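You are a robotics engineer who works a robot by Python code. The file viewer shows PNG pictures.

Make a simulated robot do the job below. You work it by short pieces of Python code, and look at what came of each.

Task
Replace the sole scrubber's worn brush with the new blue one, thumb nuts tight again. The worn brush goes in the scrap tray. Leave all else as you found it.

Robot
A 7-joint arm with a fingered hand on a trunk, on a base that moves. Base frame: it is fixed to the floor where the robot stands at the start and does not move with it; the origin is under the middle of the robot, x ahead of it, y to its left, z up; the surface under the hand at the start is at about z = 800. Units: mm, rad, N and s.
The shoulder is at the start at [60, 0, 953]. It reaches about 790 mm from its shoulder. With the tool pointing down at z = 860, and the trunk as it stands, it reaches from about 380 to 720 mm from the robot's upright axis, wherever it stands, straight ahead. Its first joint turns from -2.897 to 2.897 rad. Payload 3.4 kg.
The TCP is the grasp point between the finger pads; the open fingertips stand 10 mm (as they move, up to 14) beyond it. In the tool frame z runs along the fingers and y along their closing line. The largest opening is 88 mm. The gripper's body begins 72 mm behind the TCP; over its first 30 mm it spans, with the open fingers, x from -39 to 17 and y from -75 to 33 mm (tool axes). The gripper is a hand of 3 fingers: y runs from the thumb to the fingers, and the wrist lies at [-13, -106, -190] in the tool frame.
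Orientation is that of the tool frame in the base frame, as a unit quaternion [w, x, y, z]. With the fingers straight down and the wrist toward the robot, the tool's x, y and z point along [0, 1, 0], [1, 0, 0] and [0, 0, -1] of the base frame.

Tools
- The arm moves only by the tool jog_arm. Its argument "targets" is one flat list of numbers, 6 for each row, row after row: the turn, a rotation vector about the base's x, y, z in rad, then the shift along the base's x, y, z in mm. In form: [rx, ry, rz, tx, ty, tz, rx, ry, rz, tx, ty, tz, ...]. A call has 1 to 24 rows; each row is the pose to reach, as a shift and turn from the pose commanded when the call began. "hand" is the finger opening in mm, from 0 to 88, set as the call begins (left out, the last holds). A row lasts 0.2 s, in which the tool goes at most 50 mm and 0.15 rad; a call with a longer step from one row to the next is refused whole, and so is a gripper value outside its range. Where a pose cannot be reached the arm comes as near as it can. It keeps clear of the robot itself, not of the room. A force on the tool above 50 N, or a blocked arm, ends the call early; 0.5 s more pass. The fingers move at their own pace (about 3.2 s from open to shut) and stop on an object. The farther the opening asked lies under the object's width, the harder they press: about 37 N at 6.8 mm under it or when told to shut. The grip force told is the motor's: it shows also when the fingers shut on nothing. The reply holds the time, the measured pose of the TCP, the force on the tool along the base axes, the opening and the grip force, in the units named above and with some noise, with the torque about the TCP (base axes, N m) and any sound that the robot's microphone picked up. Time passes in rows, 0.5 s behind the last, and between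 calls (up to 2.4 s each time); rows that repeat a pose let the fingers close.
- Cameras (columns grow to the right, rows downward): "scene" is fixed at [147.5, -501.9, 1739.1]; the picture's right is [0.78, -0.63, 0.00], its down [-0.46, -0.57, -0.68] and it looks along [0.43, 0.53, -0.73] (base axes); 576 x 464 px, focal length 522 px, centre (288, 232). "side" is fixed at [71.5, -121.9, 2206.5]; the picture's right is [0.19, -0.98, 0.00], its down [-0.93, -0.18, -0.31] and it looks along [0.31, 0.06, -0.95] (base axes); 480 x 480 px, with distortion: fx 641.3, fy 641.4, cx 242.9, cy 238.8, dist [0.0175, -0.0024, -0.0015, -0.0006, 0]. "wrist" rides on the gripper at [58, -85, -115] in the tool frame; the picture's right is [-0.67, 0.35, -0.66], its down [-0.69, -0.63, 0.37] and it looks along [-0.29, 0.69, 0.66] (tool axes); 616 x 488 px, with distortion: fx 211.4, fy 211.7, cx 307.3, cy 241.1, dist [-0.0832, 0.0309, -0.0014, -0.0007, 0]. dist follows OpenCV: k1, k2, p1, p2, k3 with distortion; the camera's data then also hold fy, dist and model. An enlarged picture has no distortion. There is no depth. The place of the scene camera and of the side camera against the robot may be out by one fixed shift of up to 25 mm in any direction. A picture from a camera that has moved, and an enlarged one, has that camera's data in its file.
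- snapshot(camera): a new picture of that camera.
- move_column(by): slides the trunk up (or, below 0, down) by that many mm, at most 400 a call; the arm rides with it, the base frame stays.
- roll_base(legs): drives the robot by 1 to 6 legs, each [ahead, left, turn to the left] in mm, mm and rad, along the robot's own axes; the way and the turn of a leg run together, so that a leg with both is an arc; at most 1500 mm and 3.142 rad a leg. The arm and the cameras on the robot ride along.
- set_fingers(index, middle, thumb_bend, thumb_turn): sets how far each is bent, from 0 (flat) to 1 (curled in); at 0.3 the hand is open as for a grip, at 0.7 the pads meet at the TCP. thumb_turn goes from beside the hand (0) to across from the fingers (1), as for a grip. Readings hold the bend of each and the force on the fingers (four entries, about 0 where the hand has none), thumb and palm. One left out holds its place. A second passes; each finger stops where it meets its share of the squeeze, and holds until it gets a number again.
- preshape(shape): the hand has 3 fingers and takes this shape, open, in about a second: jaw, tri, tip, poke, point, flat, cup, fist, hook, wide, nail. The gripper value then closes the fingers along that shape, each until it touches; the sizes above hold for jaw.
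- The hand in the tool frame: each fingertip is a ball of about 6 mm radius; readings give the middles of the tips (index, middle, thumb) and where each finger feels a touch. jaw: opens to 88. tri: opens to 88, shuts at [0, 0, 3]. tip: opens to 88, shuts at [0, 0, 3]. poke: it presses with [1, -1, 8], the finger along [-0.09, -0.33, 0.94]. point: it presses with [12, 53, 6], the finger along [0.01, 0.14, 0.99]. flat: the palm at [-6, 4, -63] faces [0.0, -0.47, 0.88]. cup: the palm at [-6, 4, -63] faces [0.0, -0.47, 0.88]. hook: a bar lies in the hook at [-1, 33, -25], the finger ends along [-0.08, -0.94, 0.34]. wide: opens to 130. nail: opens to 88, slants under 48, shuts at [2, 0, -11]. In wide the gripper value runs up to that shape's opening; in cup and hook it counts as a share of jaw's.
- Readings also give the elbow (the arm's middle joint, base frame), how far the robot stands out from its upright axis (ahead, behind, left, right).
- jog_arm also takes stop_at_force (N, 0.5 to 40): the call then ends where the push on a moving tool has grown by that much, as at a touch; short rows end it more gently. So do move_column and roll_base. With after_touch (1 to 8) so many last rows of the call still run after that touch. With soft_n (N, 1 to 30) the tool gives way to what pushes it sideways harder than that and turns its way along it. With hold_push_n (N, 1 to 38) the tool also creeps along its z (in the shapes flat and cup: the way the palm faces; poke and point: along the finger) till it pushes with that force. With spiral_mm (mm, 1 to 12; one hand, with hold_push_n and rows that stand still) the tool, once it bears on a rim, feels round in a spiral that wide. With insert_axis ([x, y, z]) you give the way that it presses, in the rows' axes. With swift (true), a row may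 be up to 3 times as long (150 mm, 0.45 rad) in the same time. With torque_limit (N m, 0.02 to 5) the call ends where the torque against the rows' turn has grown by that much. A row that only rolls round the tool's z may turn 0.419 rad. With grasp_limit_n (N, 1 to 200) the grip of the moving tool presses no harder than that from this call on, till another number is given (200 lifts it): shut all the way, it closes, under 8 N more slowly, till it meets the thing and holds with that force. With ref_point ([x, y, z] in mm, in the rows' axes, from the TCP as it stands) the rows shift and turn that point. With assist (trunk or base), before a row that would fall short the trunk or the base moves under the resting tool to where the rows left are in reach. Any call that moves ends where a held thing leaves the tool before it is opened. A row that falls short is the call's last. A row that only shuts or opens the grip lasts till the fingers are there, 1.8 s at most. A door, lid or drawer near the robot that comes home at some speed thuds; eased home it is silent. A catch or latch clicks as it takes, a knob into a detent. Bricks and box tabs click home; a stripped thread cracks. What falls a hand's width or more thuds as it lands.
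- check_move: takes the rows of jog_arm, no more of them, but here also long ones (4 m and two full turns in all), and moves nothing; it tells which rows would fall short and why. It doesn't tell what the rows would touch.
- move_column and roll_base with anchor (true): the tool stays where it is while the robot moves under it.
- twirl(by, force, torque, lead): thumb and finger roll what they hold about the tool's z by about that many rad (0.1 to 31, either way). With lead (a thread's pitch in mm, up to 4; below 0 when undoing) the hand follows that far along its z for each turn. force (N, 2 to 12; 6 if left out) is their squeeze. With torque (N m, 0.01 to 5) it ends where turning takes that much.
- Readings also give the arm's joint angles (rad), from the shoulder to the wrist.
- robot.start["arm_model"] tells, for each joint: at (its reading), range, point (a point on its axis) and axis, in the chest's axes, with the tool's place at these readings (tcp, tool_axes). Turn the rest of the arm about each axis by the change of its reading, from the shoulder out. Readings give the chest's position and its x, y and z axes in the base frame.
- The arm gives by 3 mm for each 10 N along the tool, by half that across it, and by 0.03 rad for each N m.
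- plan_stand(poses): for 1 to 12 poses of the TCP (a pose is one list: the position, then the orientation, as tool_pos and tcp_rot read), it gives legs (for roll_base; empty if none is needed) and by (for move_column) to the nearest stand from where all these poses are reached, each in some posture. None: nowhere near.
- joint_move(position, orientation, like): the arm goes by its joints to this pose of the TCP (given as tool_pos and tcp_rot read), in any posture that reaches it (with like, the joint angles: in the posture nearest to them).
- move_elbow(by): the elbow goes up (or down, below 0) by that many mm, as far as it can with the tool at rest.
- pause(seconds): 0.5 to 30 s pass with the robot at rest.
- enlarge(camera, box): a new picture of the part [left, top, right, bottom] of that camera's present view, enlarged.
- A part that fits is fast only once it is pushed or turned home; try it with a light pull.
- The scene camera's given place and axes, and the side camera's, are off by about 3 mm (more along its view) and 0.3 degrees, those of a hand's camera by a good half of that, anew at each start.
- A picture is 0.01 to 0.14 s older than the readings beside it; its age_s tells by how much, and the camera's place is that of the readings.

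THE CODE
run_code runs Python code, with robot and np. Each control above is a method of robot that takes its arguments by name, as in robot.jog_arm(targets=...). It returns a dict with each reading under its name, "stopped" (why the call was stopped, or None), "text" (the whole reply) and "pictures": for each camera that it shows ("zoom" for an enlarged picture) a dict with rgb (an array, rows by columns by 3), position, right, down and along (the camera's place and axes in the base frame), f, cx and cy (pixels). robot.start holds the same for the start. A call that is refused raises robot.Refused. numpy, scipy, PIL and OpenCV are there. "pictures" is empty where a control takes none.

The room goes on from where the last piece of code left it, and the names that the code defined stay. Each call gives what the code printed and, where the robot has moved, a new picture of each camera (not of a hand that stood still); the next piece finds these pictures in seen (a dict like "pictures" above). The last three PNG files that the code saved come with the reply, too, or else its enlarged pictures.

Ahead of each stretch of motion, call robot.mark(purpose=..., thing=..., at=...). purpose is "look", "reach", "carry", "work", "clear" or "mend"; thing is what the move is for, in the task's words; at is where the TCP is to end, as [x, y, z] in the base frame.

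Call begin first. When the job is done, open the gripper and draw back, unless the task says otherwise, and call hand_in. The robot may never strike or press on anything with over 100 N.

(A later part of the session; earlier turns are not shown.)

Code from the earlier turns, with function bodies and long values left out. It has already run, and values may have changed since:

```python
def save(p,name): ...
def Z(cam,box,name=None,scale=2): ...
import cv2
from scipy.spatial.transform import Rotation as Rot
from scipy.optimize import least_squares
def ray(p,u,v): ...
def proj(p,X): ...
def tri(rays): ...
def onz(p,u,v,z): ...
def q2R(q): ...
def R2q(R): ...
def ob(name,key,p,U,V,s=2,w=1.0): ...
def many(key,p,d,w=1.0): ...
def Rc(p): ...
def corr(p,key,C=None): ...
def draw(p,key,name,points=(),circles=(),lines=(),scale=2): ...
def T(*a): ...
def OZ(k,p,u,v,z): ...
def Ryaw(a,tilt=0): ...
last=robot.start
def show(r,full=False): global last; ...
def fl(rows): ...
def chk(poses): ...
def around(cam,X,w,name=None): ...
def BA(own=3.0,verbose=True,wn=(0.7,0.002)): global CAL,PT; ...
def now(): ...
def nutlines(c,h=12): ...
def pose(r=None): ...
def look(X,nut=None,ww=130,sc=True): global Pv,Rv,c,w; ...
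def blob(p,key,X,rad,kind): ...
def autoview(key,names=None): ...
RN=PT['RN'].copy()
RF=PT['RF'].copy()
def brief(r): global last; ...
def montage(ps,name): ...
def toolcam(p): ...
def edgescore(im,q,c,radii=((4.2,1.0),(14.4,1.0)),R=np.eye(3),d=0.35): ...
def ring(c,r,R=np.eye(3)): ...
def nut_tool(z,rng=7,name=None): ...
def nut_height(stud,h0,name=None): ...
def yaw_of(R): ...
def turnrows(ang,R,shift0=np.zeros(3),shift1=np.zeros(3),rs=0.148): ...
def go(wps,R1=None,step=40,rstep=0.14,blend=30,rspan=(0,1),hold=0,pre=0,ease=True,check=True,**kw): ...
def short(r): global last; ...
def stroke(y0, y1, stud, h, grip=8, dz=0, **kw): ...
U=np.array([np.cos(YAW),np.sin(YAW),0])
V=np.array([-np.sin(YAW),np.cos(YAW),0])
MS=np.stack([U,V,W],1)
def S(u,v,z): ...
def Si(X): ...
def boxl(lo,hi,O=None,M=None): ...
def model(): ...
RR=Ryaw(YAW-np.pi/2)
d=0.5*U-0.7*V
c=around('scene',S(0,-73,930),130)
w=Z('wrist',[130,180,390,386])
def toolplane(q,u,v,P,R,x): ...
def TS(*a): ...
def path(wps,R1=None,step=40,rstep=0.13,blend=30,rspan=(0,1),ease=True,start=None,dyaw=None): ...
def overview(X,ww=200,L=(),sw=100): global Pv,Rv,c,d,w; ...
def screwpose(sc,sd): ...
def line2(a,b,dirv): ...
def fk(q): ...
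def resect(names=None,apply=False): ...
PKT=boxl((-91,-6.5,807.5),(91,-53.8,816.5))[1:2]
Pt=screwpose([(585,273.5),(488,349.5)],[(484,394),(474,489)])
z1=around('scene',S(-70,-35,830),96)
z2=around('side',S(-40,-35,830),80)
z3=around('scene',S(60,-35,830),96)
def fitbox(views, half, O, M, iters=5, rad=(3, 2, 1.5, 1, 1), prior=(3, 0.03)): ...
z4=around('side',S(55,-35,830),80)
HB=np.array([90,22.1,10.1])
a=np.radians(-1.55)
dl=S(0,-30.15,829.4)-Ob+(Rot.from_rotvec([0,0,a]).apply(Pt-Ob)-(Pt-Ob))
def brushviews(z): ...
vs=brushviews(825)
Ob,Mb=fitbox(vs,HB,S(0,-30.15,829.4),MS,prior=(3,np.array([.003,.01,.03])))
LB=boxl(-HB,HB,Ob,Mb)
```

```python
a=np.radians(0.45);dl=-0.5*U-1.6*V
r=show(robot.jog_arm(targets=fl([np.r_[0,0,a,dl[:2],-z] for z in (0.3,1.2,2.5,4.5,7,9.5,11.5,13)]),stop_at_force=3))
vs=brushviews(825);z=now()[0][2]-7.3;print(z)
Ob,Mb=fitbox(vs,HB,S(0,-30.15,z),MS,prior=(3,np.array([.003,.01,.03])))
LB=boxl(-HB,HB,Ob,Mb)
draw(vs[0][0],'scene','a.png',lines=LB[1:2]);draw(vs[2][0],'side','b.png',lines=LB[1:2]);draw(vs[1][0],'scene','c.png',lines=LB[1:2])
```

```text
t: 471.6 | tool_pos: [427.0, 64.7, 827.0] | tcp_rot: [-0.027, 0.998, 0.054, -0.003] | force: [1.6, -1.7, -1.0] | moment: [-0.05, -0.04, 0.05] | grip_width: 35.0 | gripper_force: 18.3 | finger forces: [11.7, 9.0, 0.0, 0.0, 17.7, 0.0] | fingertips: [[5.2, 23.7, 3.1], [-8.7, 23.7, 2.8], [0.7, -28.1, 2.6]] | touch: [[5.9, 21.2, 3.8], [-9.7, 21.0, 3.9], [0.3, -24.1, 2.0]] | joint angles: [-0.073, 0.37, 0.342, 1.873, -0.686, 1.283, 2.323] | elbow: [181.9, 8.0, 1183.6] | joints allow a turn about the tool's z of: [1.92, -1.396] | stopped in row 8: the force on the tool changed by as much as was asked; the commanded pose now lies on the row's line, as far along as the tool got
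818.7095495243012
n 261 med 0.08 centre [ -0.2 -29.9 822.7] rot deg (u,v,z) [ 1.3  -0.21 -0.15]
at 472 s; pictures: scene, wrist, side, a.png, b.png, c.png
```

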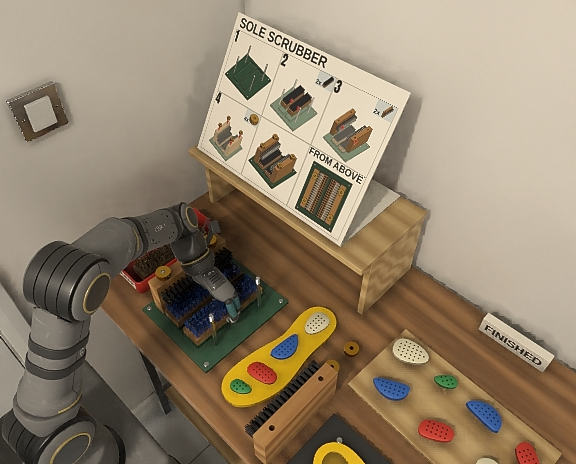

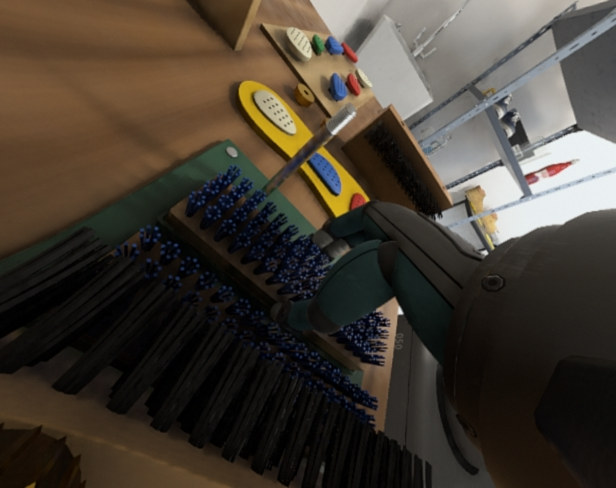

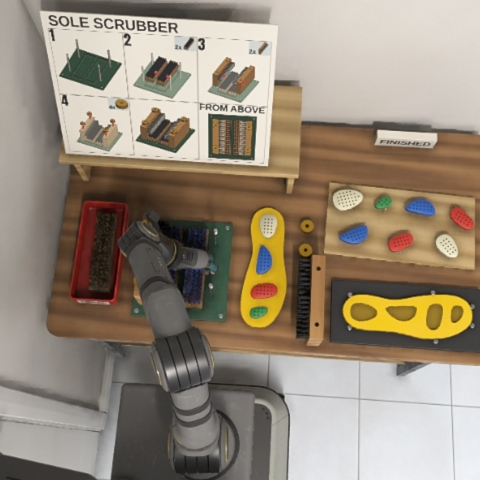

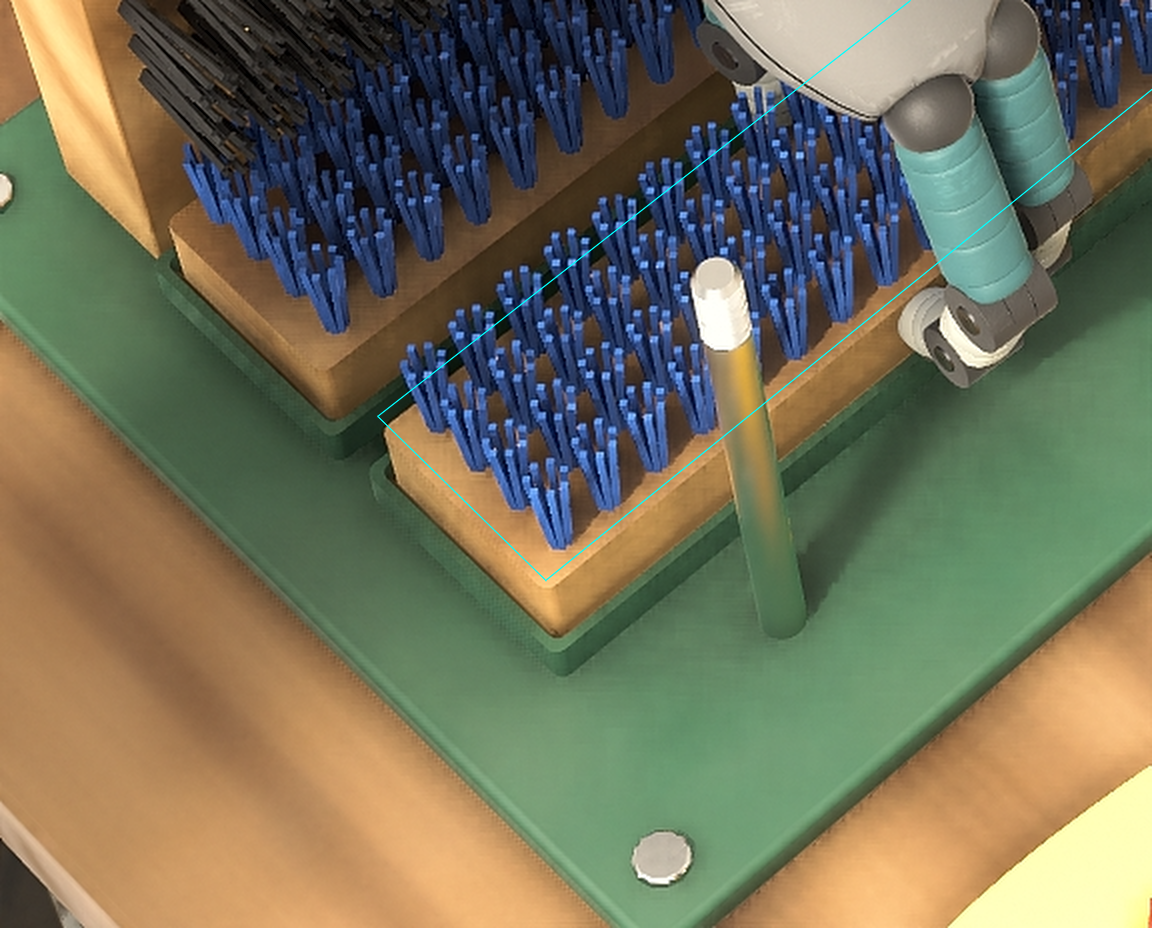

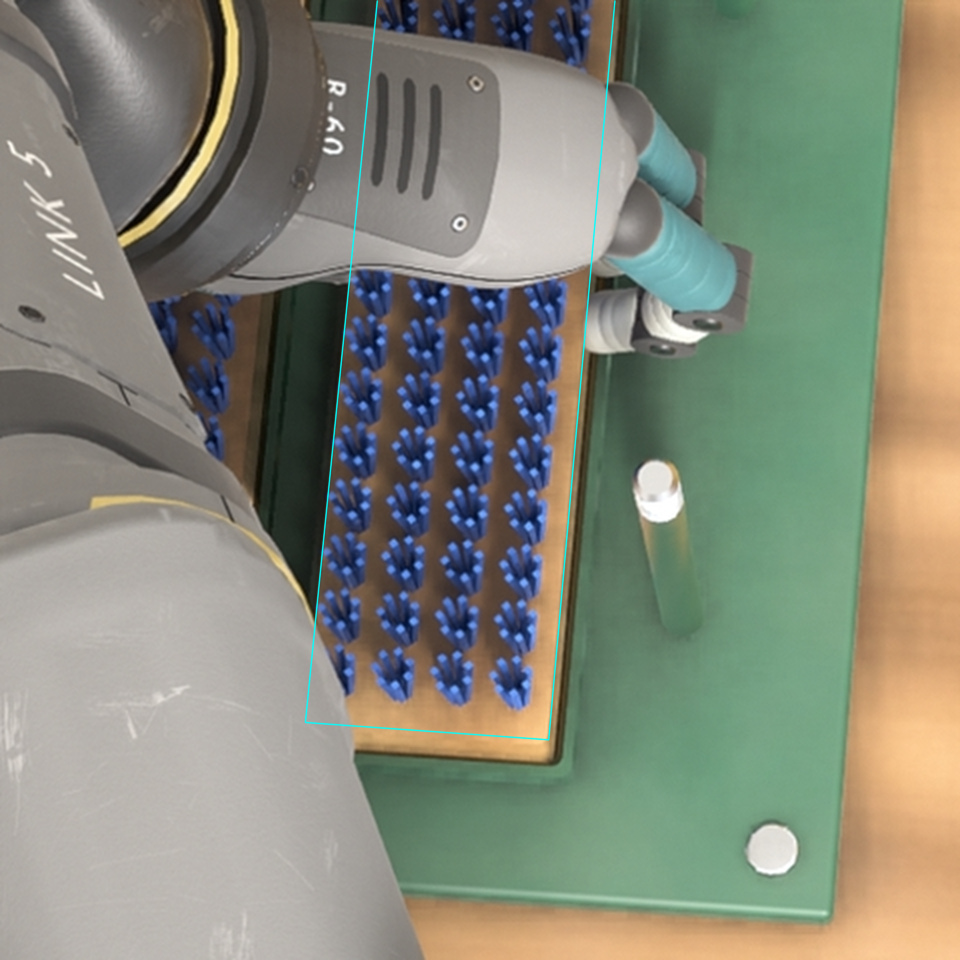

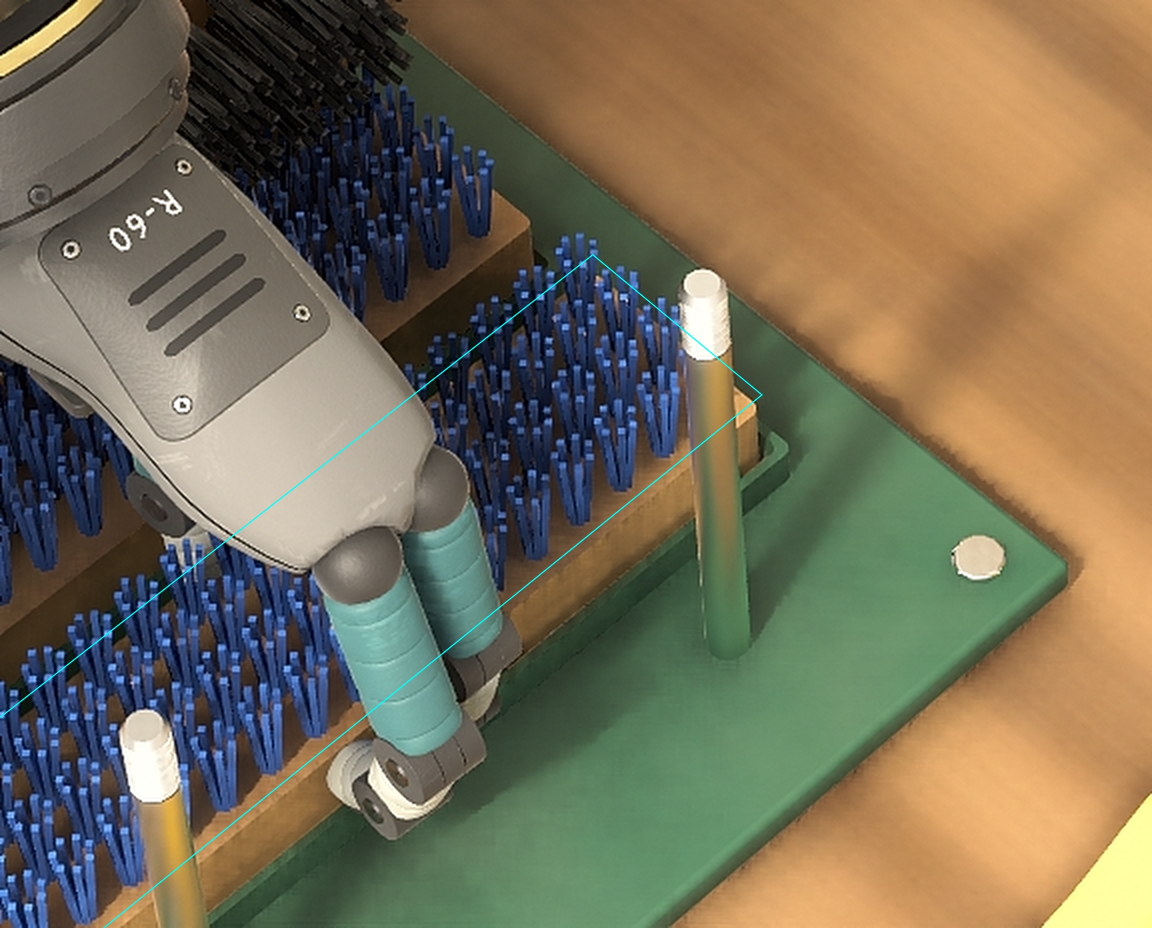

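```python
HSB=np.array([89.8,13.9,44.2])
pv=[(around('scene',S(-64,-297,850),130),'scene'),(around('side',S(-64,-297,850),110),'side')]
Os,Ms=fitbox(pv,HSB,S(-64.5,-297,844.2),MS,prior=(np.array([3,3,.3]),np.array([.0005,.0005,.03])))
draw(pv[0][0],'scene','b.png',lines=boxl(-HSB,HSB,Os,Ms))
ys=np.arctan2(Ms[1,0],Ms[0,0]);RS=Ryaw(ys-np.pi/2)
GS2=Os+Ms@np.array([1,0,0]);GS2[2]=885.3
robot.mark(purpose='clear',thing='new blue brush',at=S(1,-32,945).round().tolist())
r=show(robot.jog_arm(targets=fl([[0,0,0,0,0,z] for z in (0,4,14,32)]),hand=44))
robot.mark(purpose='reach',thing='right side brush',at=GS2.round().tolist())
P,R=now()
go([np.r_[P[:2],948],np.r_[GS2[:2],948],GS2+[0,0,18]],RS,blend=22)
Pv,Rv=now();print(Si(Pv),Si(GS2))
vs=brushviews(825);LB=boxl((-90,-8,807.5),(90,-52.2,828.2))
z=around('scene',S(0,-10,825),130);draw(z,'scene','c.png',lines=LB[1:2]+boxl((-90,8,807.5),(90,52.2,828.2))[1:2])
w=Z('wrist',[130,180,390,386]);draw(w,'wrist','a.png',lines=boxl(-HSB,HSB,Os,Ms))
```

```text
n 372 med 0.09 centre [ -64.1 -297.4  843.5] rot deg (u,v,z) [ 0.   -0.02  0.05]
t: 473.5 | tool_pos: [425.6, 64.7, 859.5] | tcp_rot: [-0.028, 0.998, 0.054, -0.001] | force: [0.0, -0.5, -0.2] | moment: [-0.03, 0.0, 0.0] | grip_width: 46.0 | gripper_force: 0.1 | finger forces: [0.0, 0.0, 0.0, 0.0, 0.1, 0.1] | fingertips: [[5.0, 27.5, 3.6], [-8.7, 27.8, 2.7], [0.3, -29.4, 3.5]] | joint angles: [-0.066, 0.304, 0.347, 1.845, -0.649, 1.349, 2.258] | elbow: [167.4, 7.6, 1191.3] | joints allow a turn about the tool's z of: [1.745, -1.396]
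t: 476.6 | tool_pos: [398.8, -205.6, 905.5] | tcp_rot: [0.001, 0.998, 0.063, -0.003] | force: [1.5, 0.5, -0.5] | moment: [0.01, 0.0, 0.01] | grip_width: 44.6 | gripper_force: 0.1 | finger forces: [0.1, 0.0, 0.0, 0.0, 0.0, 0.0] | fingertips: [[5.0, 27.5, 3.6], [-8.7, 27.8, 2.7], [-0.6, -28.3, 3.3]] | joint angles: [0.318, -0.014, -0.042, 2.079, -0.754, 0.976, 1.614] | elbow: [92.1, -36.8, 1211.6] | joints allow a turn about the tool's z of: [2.269, -0.873]
[ -61.1 -297.   903.6] [ -63.1 -297.4  885.3]
at 477 s; pictures: scene, wrist, side, b.png, c.png, a.png
```

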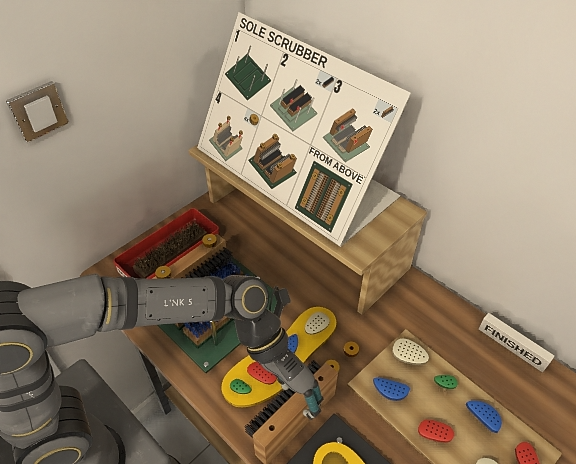

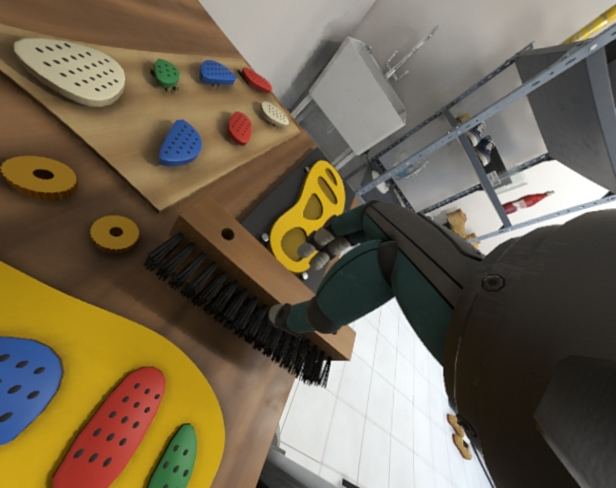

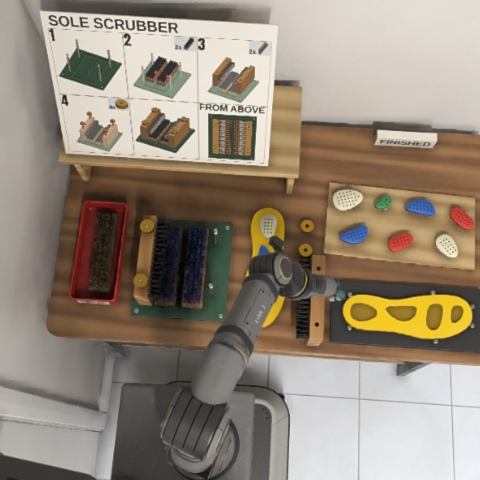

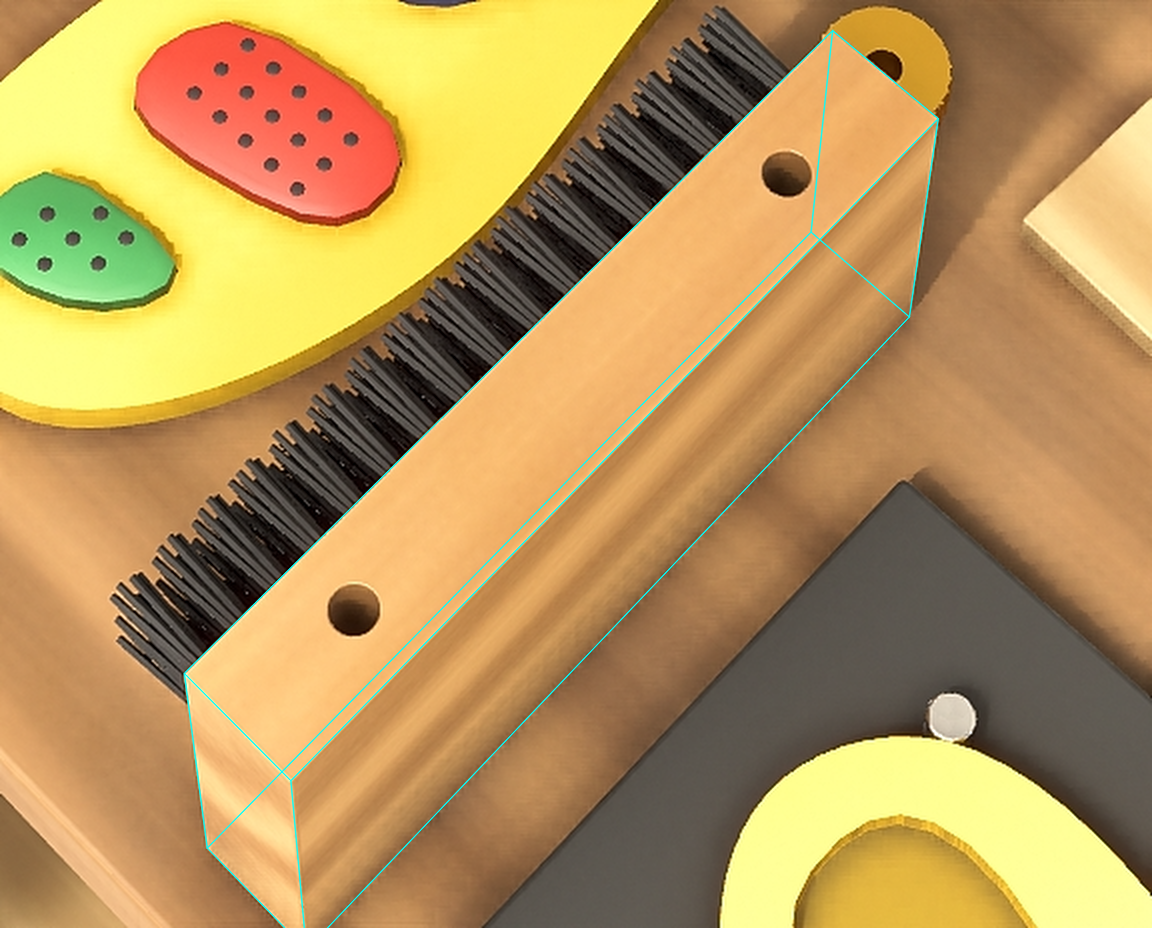

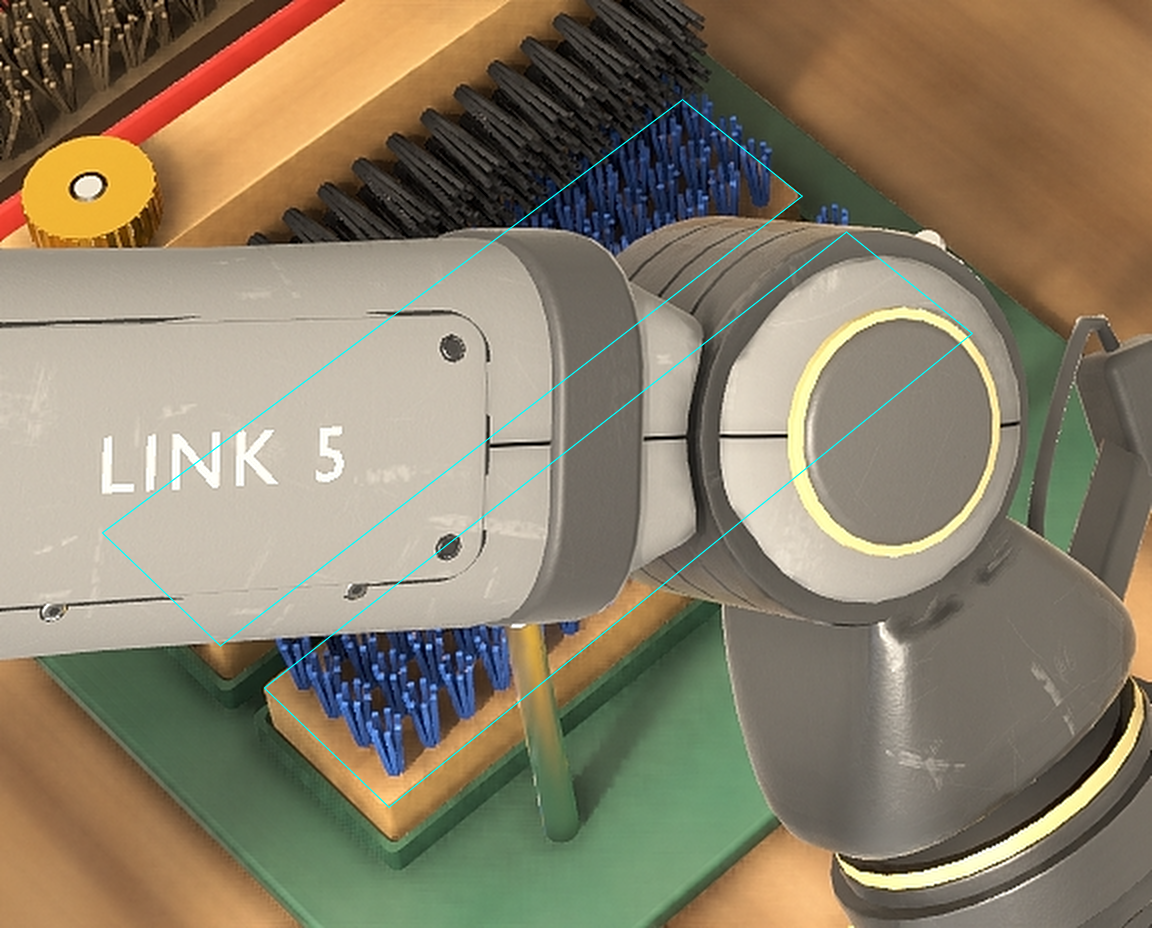

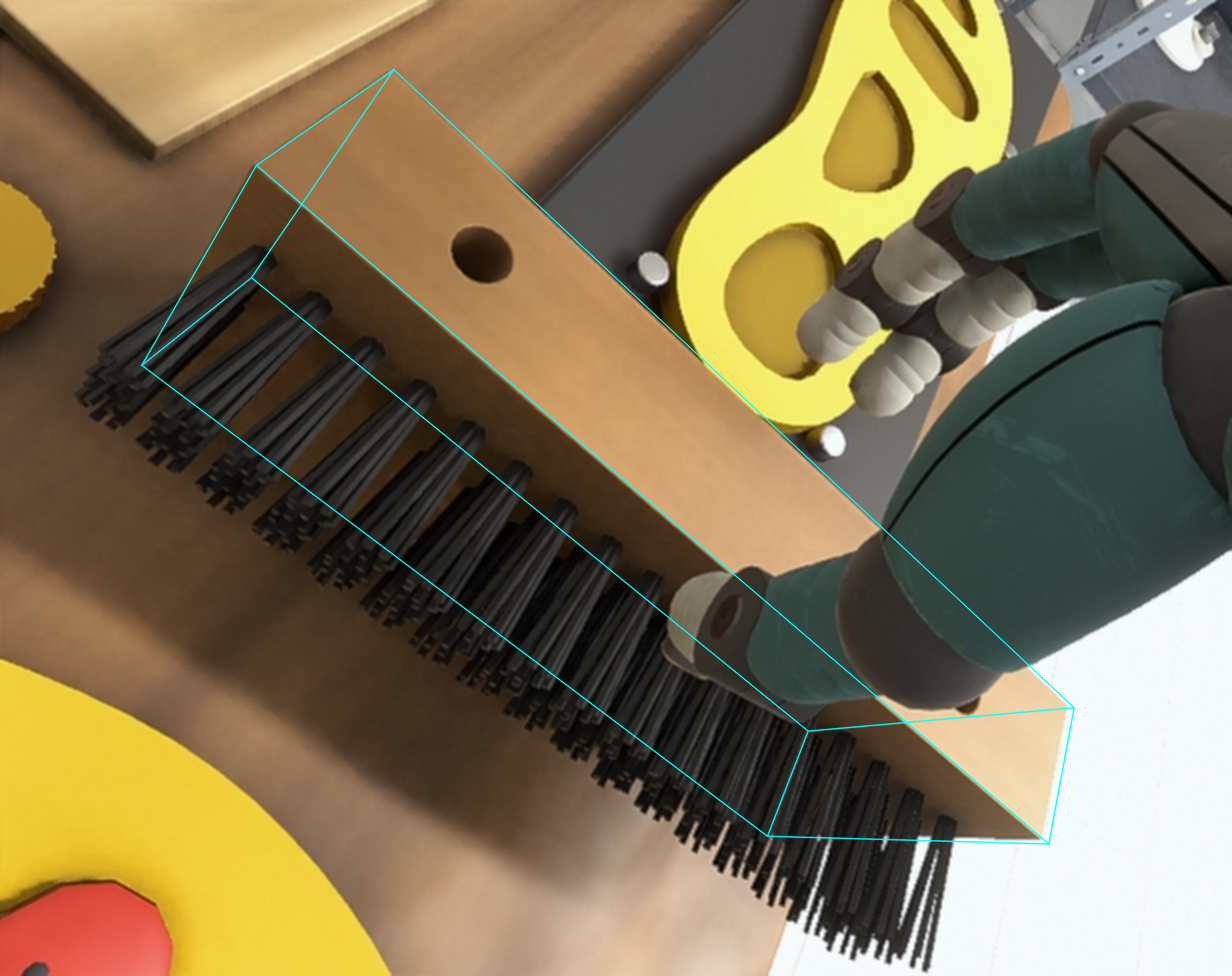

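```python
nb_seat=around('side',S(0,-20,830),110);draw(nb_seat,'side','c.png',lines=LB[1:2])
d_=-1.2*U
r=show(robot.jog_arm(targets=fl([np.r_[0,0,0,d_+[0,0,-z]] for z in (5,10,14,17,18.6)]),stop_at_force=2.5,hand=37))
show(robot.jog_arm(targets=[0]*12,hand=0,grasp_limit_n=22))
print(Si(now()[0]))
assert 17<last['grip_width']<27 and last['gripper_force']>15
robot.mark(purpose='carry',thing='right side brush',at=S(1,-73.1,893).round().tolist())
P,R=now()
go([P+[0,0,70],S(-15,-190,1015),S(1,-73.1,1015),S(1,-73.1,1006)],RR,step=30,blend=45,hold=1)
def sideviews(z): return [(around('scene',S(0,-73,z),140),'scene'),(around('side',S(0,-73,z),115),'side')]
Pv,Rv=now();print(Si(Pv));zc=Pv[2]-41.5
pv=sideviews(zc);Os,Ms=fitbox(pv,HSB,np.r_[Pv[:2],zc]-1.5*U,MS,rad=(5,3,2,1,1))
def holes(): 
    h=[Os+Ms@np.array([s*60.05,0,-44.2]) for s in(-1,1)];print('holes',Si(h[0]),Si(h[1]),'studs',Si(RN),Si(RF));return h
hh=holes()
draw(pv[0][0],'scene','a.png',lines=boxl(-HSB,HSB,Os,Ms),points=hh);draw(pv[1][0],'side','b.png',lines=boxl(-HSB,HSB,Os,Ms))
```

```text
t: 478.0 | tool_pos: [397.1, -205.7, 887.5] | tcp_rot: [0.002, 0.998, 0.063, -0.003] | force: [-0.9, 0.1, 0.0] | moment: [-0.03, 0.01, 0.01] | grip_width: 37.2 | gripper_force: 0.0 | finger forces: [0.0, 0.1, 0.0, 0.0, 0.0, 0.1] | fingertips: [[5.1, 24.5, 4.4], [-9.0, 24.7, 3.5], [0.1, -25.5, 1.6]] | joint angles: [0.319, 0.012, -0.044, 2.112, -0.784, 0.93, 1.66] | elbow: [97.8, -35.0, 1210.3] | joints allow a turn about the tool's z of: [2.443, -0.698]
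t: 479.5 | tool_pos: [397.0, -205.9, 887.1] | tcp_rot: [0.002, 0.998, 0.062, -0.003] | force: [0.9, 0.4, -0.2] | mean force: [-0.17, -0.39, 0.27] | moment: [0.0, 0.0, -0.07] | grip_width: 19.8 | gripper_force: 21.8 | finger forces: [15.3, 6.0, 0.0, 0.1, 21.1, 0.0] | fingertips: [[6.6, 15.3, 4.3], [-8.9, 16.2, 3.5], [0.2, -18.6, 2.3]] | touch: [[5.7, 12.0, 4.3], [-9.3, 11.5, 3.1], [-0.2, -16.5, 1.6]] | joint angles: [0.319, 0.014, -0.045, 2.112, -0.784, 0.93, 1.663] | elbow: [97.8, -35.0, 1210.3] | joints allow a turn about the tool's z of: [2.443, -0.698]
[ -62.5 -295.4  885.9]
t: 482.7 | tool_pos: [432.4, 23.3, 1006.4] | tcp_rot: [0.001, 0.998, 0.064, 0.0] | force: [1.4, -0.4, -2.8] | moment: [-0.04, -0.02, 0.0] | grip_width: 18.9 | gripper_force: 21.9 | finger forces: [15.1, 6.1, 0.0, 0.1, 21.1, 0.1] | fingertips: [[7.2, 15.1, 4.2], [-8.9, 16.2, 3.5], [0.7, -19.7, 2.1]] | touch: [[7.0, 11.8, 4.5], [-9.6, 11.7, 3.3], [0.9, -16.6, 1.9]] | joint angles: [-0.031, 0.124, 0.286, 1.59, -0.646, 1.649, 1.909] | elbow: [124.0, -9.0, 1205.3] | joints allow a turn about the tool's z of: [0.698, -3.665]
[   1.9  -74.8 1005.7]
n 434 med 0.08 centre [  1.  -73.  963.3] rot deg (u,v,z) [-0.81 -1.34  1.76]
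holes [-58.  -75.4 917.7] [ 62.  -71.7 920.5] studs [-60.2 -73.1 912.2] [ 59.9 -73.1 912.1]
at 483 s; pictures: scene, wrist, side, c.png, a.png, b.png
```

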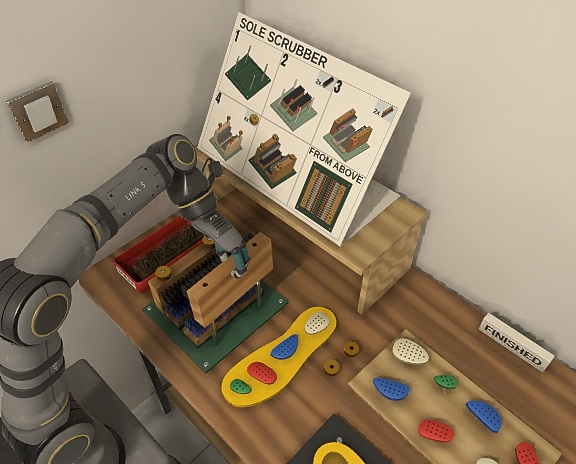

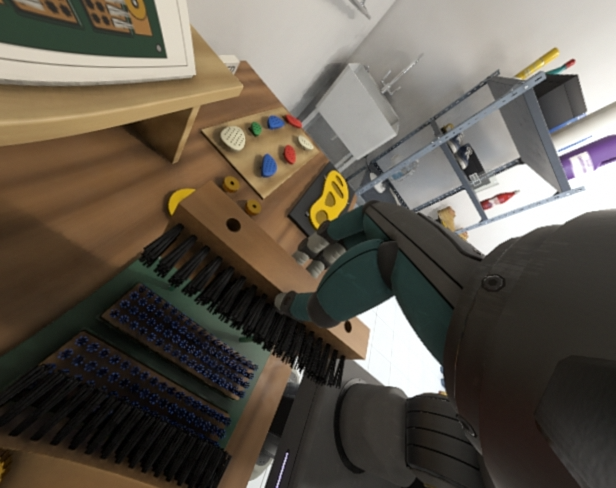

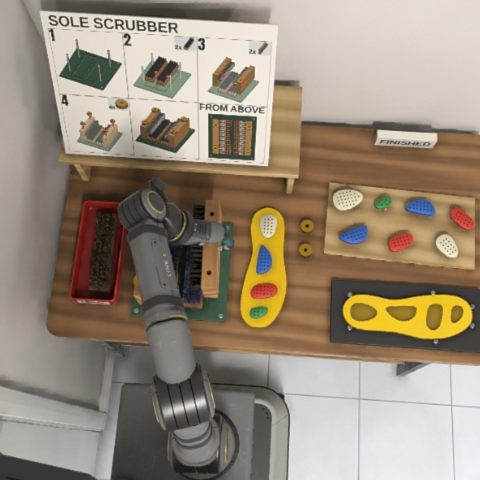

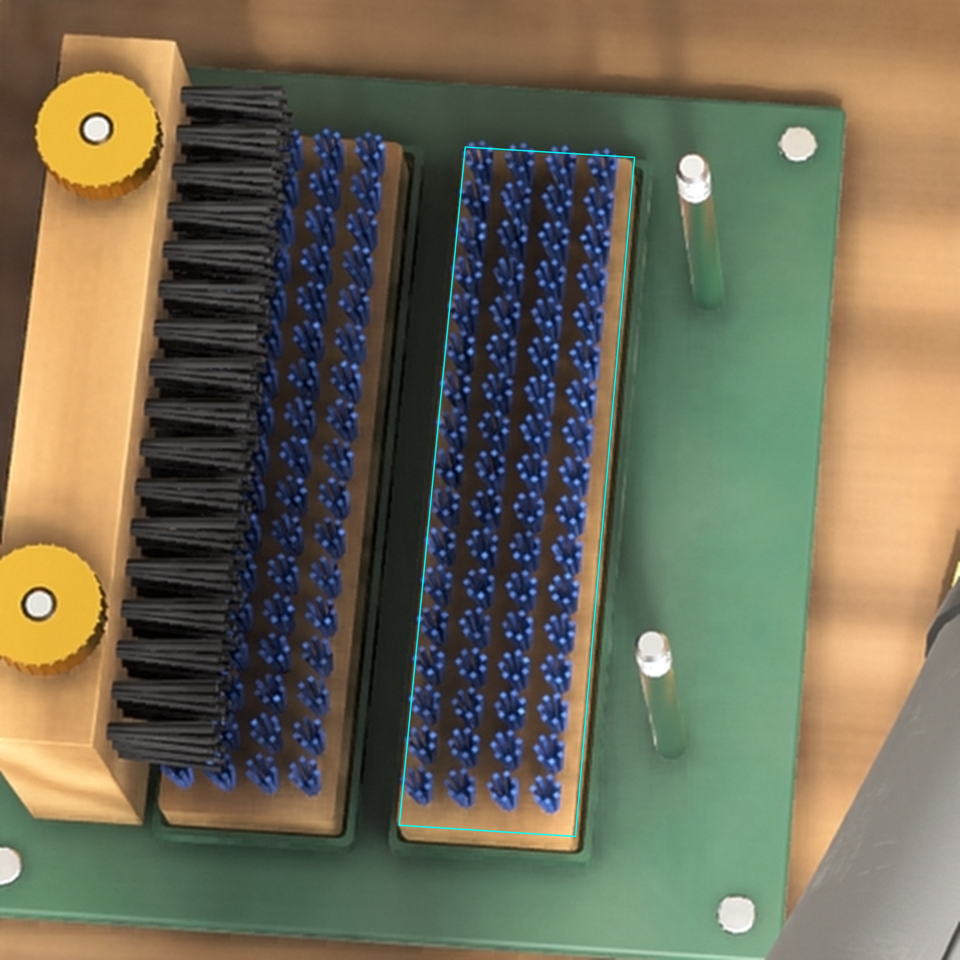

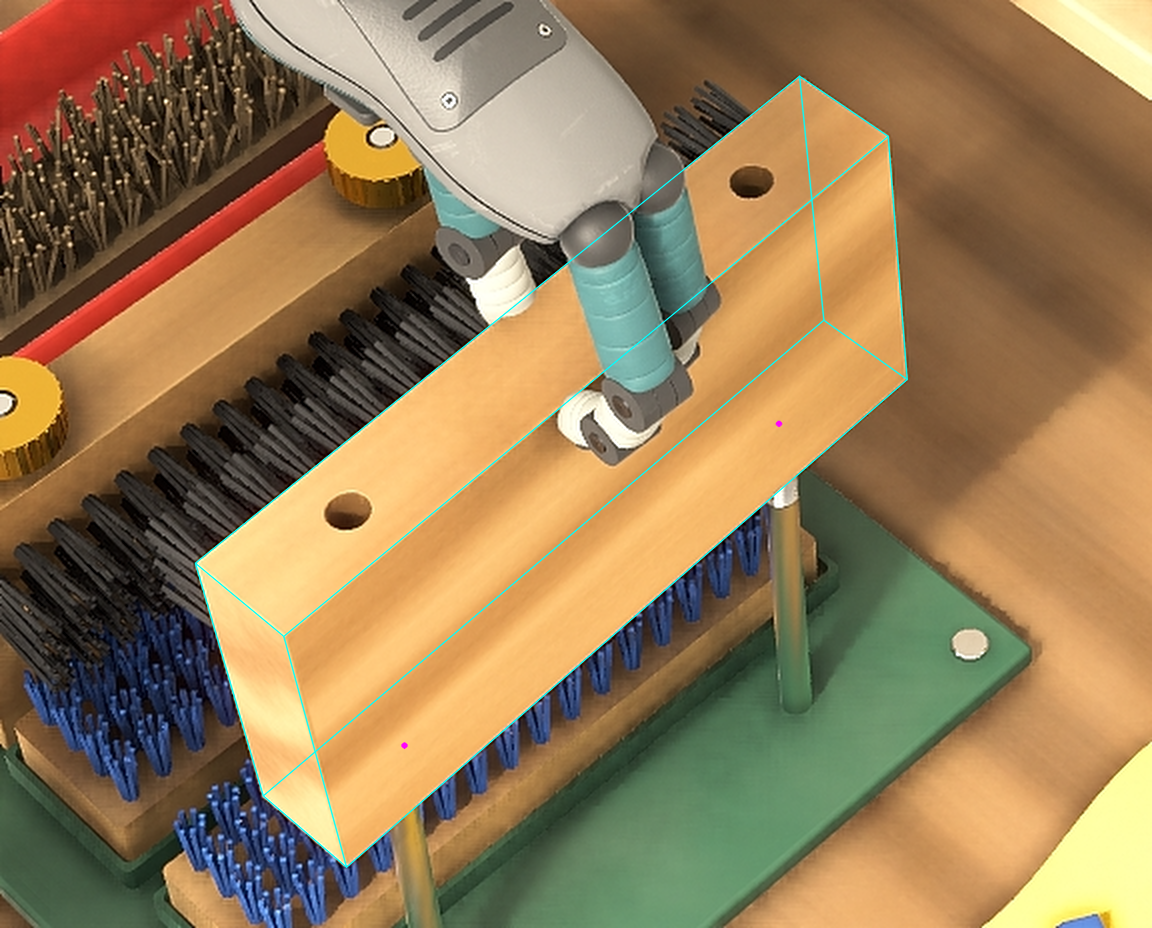

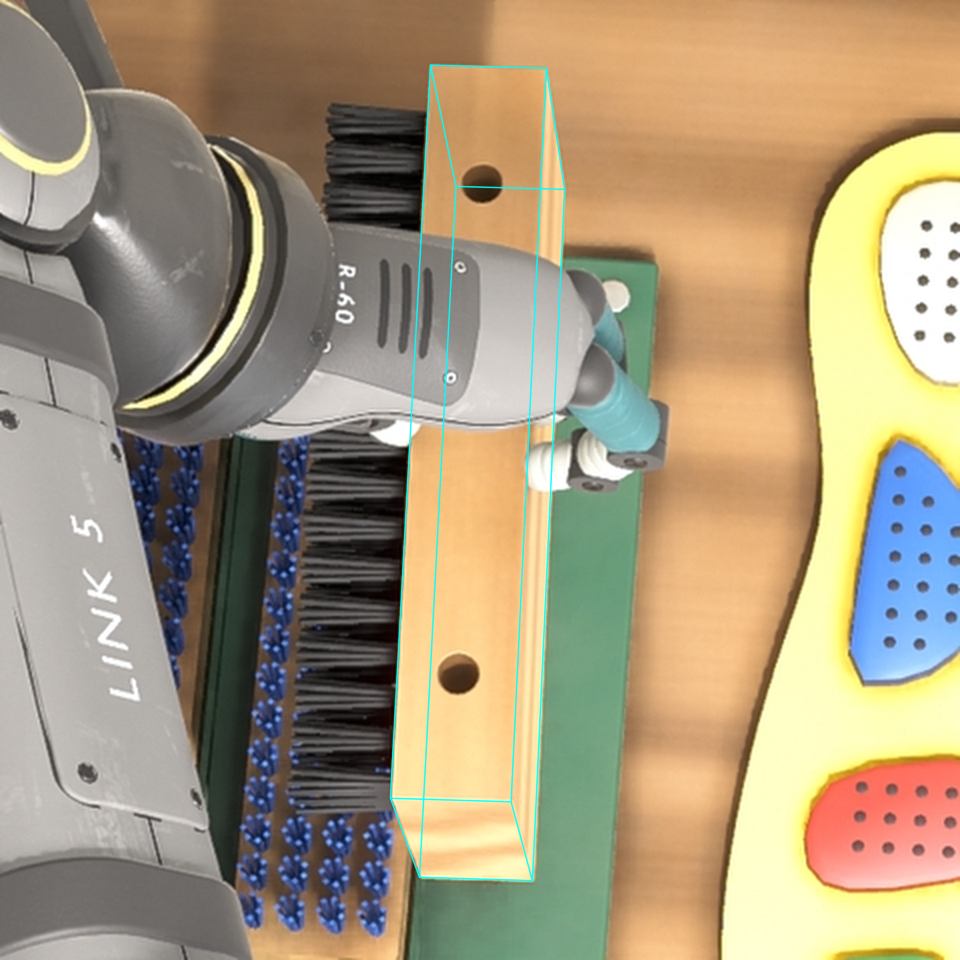

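```python
def align(gap,gain=1.0,rg=1.0):
    mid=Os+Ms@np.array([0,0,-44.2]);rv=Rot.from_matrix(MS@Ms.T).as_rotvec()*rg
    e=(RN+RF)/2+[0,0,gap]-mid;e[:2]*=gain
    return rv,e+Rot.from_rotvec(rv).apply(Pv-mid)-(Pv-mid)
rv,dl=align(3.0,0.8,0.9)
show(robot.jog_arm(targets=fl([np.r_[rv*f,dl*f] for f in (.5,1)])))
Pv,Rv=now();pv=sideviews(960);Os,Ms=fitbox(pv,HSB,S(0,-73.1,959.5),MS,rad=(4,3,2,1,1));hh=holes()
draw(pv[0][0],'scene','a.png',lines=boxl(-HSB,HSB,Os,Ms),points=hh)
```

```text
t: 483.5 | tool_pos: [433.9, 20.9, 1002.7] | tcp_rot: [-0.008, 0.999, 0.049, -0.011] | force: [-0.2, -1.1, -3.0] | moment: [-0.02, -0.01, -0.01] | grip_width: 18.7 | gripper_force: 21.4 | finger forces: [15.3, 6.0, 0.0, 0.0, 21.2, 0.1] | fingertips: [[7.2, 15.1, 4.2], [-8.9, 16.2, 3.5], [2.0, -18.8, 1.9]] | touch: [[6.3, 11.9, 4.6], [-9.3, 11.7, 2.5], [1.6, -15.6, 1.9]] | joint angles: [-0.024, 0.145, 0.279, 1.567, -0.625, 1.667, 1.911] | elbow: [129.6, -7.8, 1202.8] | joints allow a turn about the tool's z of: [0.524, -3.665]
n 409 med 0.08 centre [  1.3 -73.4 960.2] rot deg (u,v,z) [ 0.11 -0.71 -1.53]
holes [-58.2 -71.7 915.2] [ 61.9 -74.9 916.7] studs [-60.2 -73.1 912.2] [ 59.9 -73.1 912.1]
at 484 s; pictures: scene, wrist, side, a.png
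```

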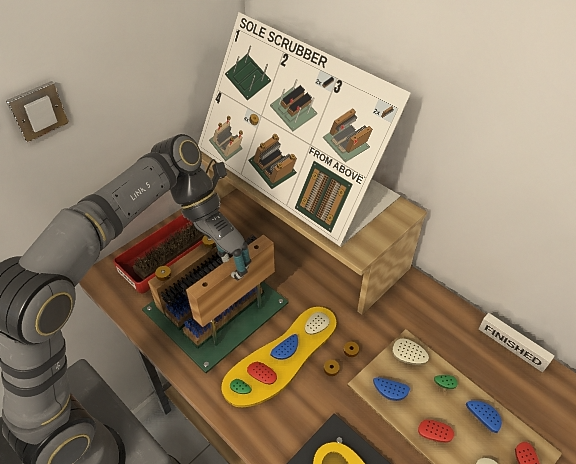

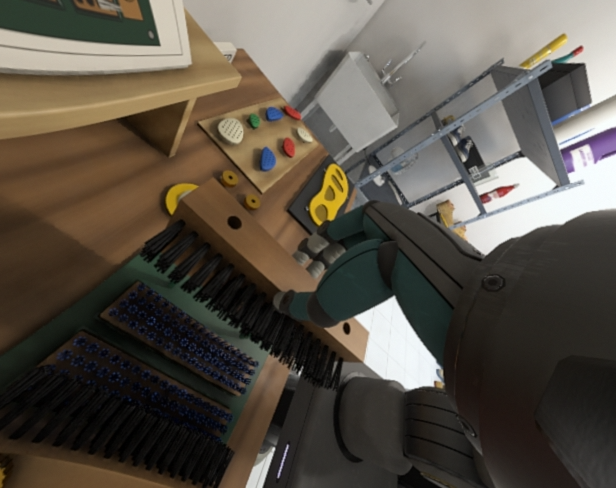

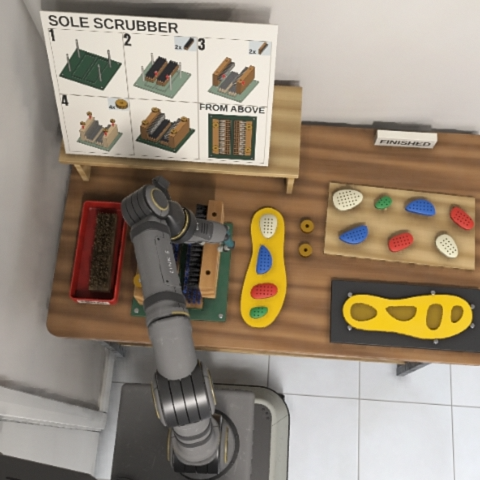

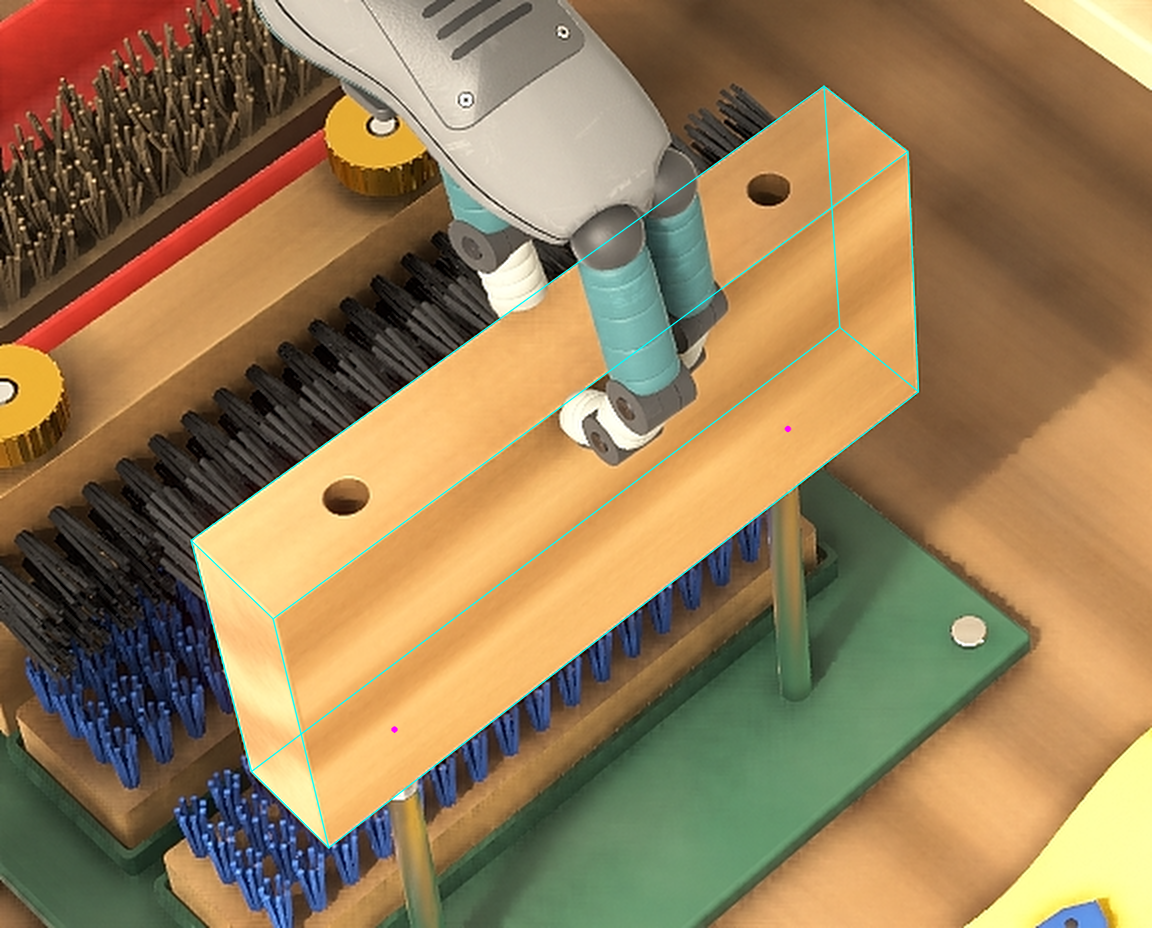

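```python
Pv,Rv=now();pv=sideviews(960);Os,Ms=fitbox(pv,HSB,Os,Ms,rad=(4,3,2,1,1));hh=holes()
show(robot.pause(seconds=0.5))
Pv,Rv=now();pv=sideviews(960);Os,Ms=fitbox(pv,HSB,Os,Ms,rad=(4,3,2,1,1));hh=holes()
Z('wrist',[130,180,390,386],'a.png')
```

```text
n 405 med 0.08 centre [  1.3 -73.4 960.2] rot deg (u,v,z) [ 0.11 -0.7  -1.52]
holes [-58.2 -71.7 915.2] [ 61.9 -74.9 916.7] studs [-60.2 -73.1 912.2] [ 59.9 -73.1 912.1]
t: 484.0 | tool_pos: [433.9, 20.8, 1002.6] | tcp_rot: [-0.009, 0.999, 0.048, -0.01] | force: [-0.5, -0.7, -4.4] | mean force: [0.24, 0.31, -3.27] | moment: [0.0, -0.01, -0.04] | grip_width: 18.7 | gripper_force: 22.1 | finger forces: [15.1, 6.0, 0.0, 0.0, 21.3, 0.0] | fingertips: [[7.2, 15.1, 4.2], [-8.9, 16.2, 3.5], [2.0, -18.8, 1.9]] | touch: [[7.2, 12.0, 3.7], [-9.0, 11.4, 2.8], [2.1, -16.1, 1.5]] | joint angles: [-0.024, 0.147, 0.278, 1.567, -0.623, 1.667, 1.911] | elbow: [129.6, -7.8, 1202.8]
n 407 med 0.09 centre [  1.4 -73.4 959.6] rot deg (u,v,z) [ 0.26 -0.62 -1.76]
holes [-58.1 -71.4 914.8] [ 61.9 -75.1 916. ] studs [-60.2 -73.1 912.2] [ 59.9 -73.1 912.1]
at 484 s; pictures: scene, wrist, side, a.png
```

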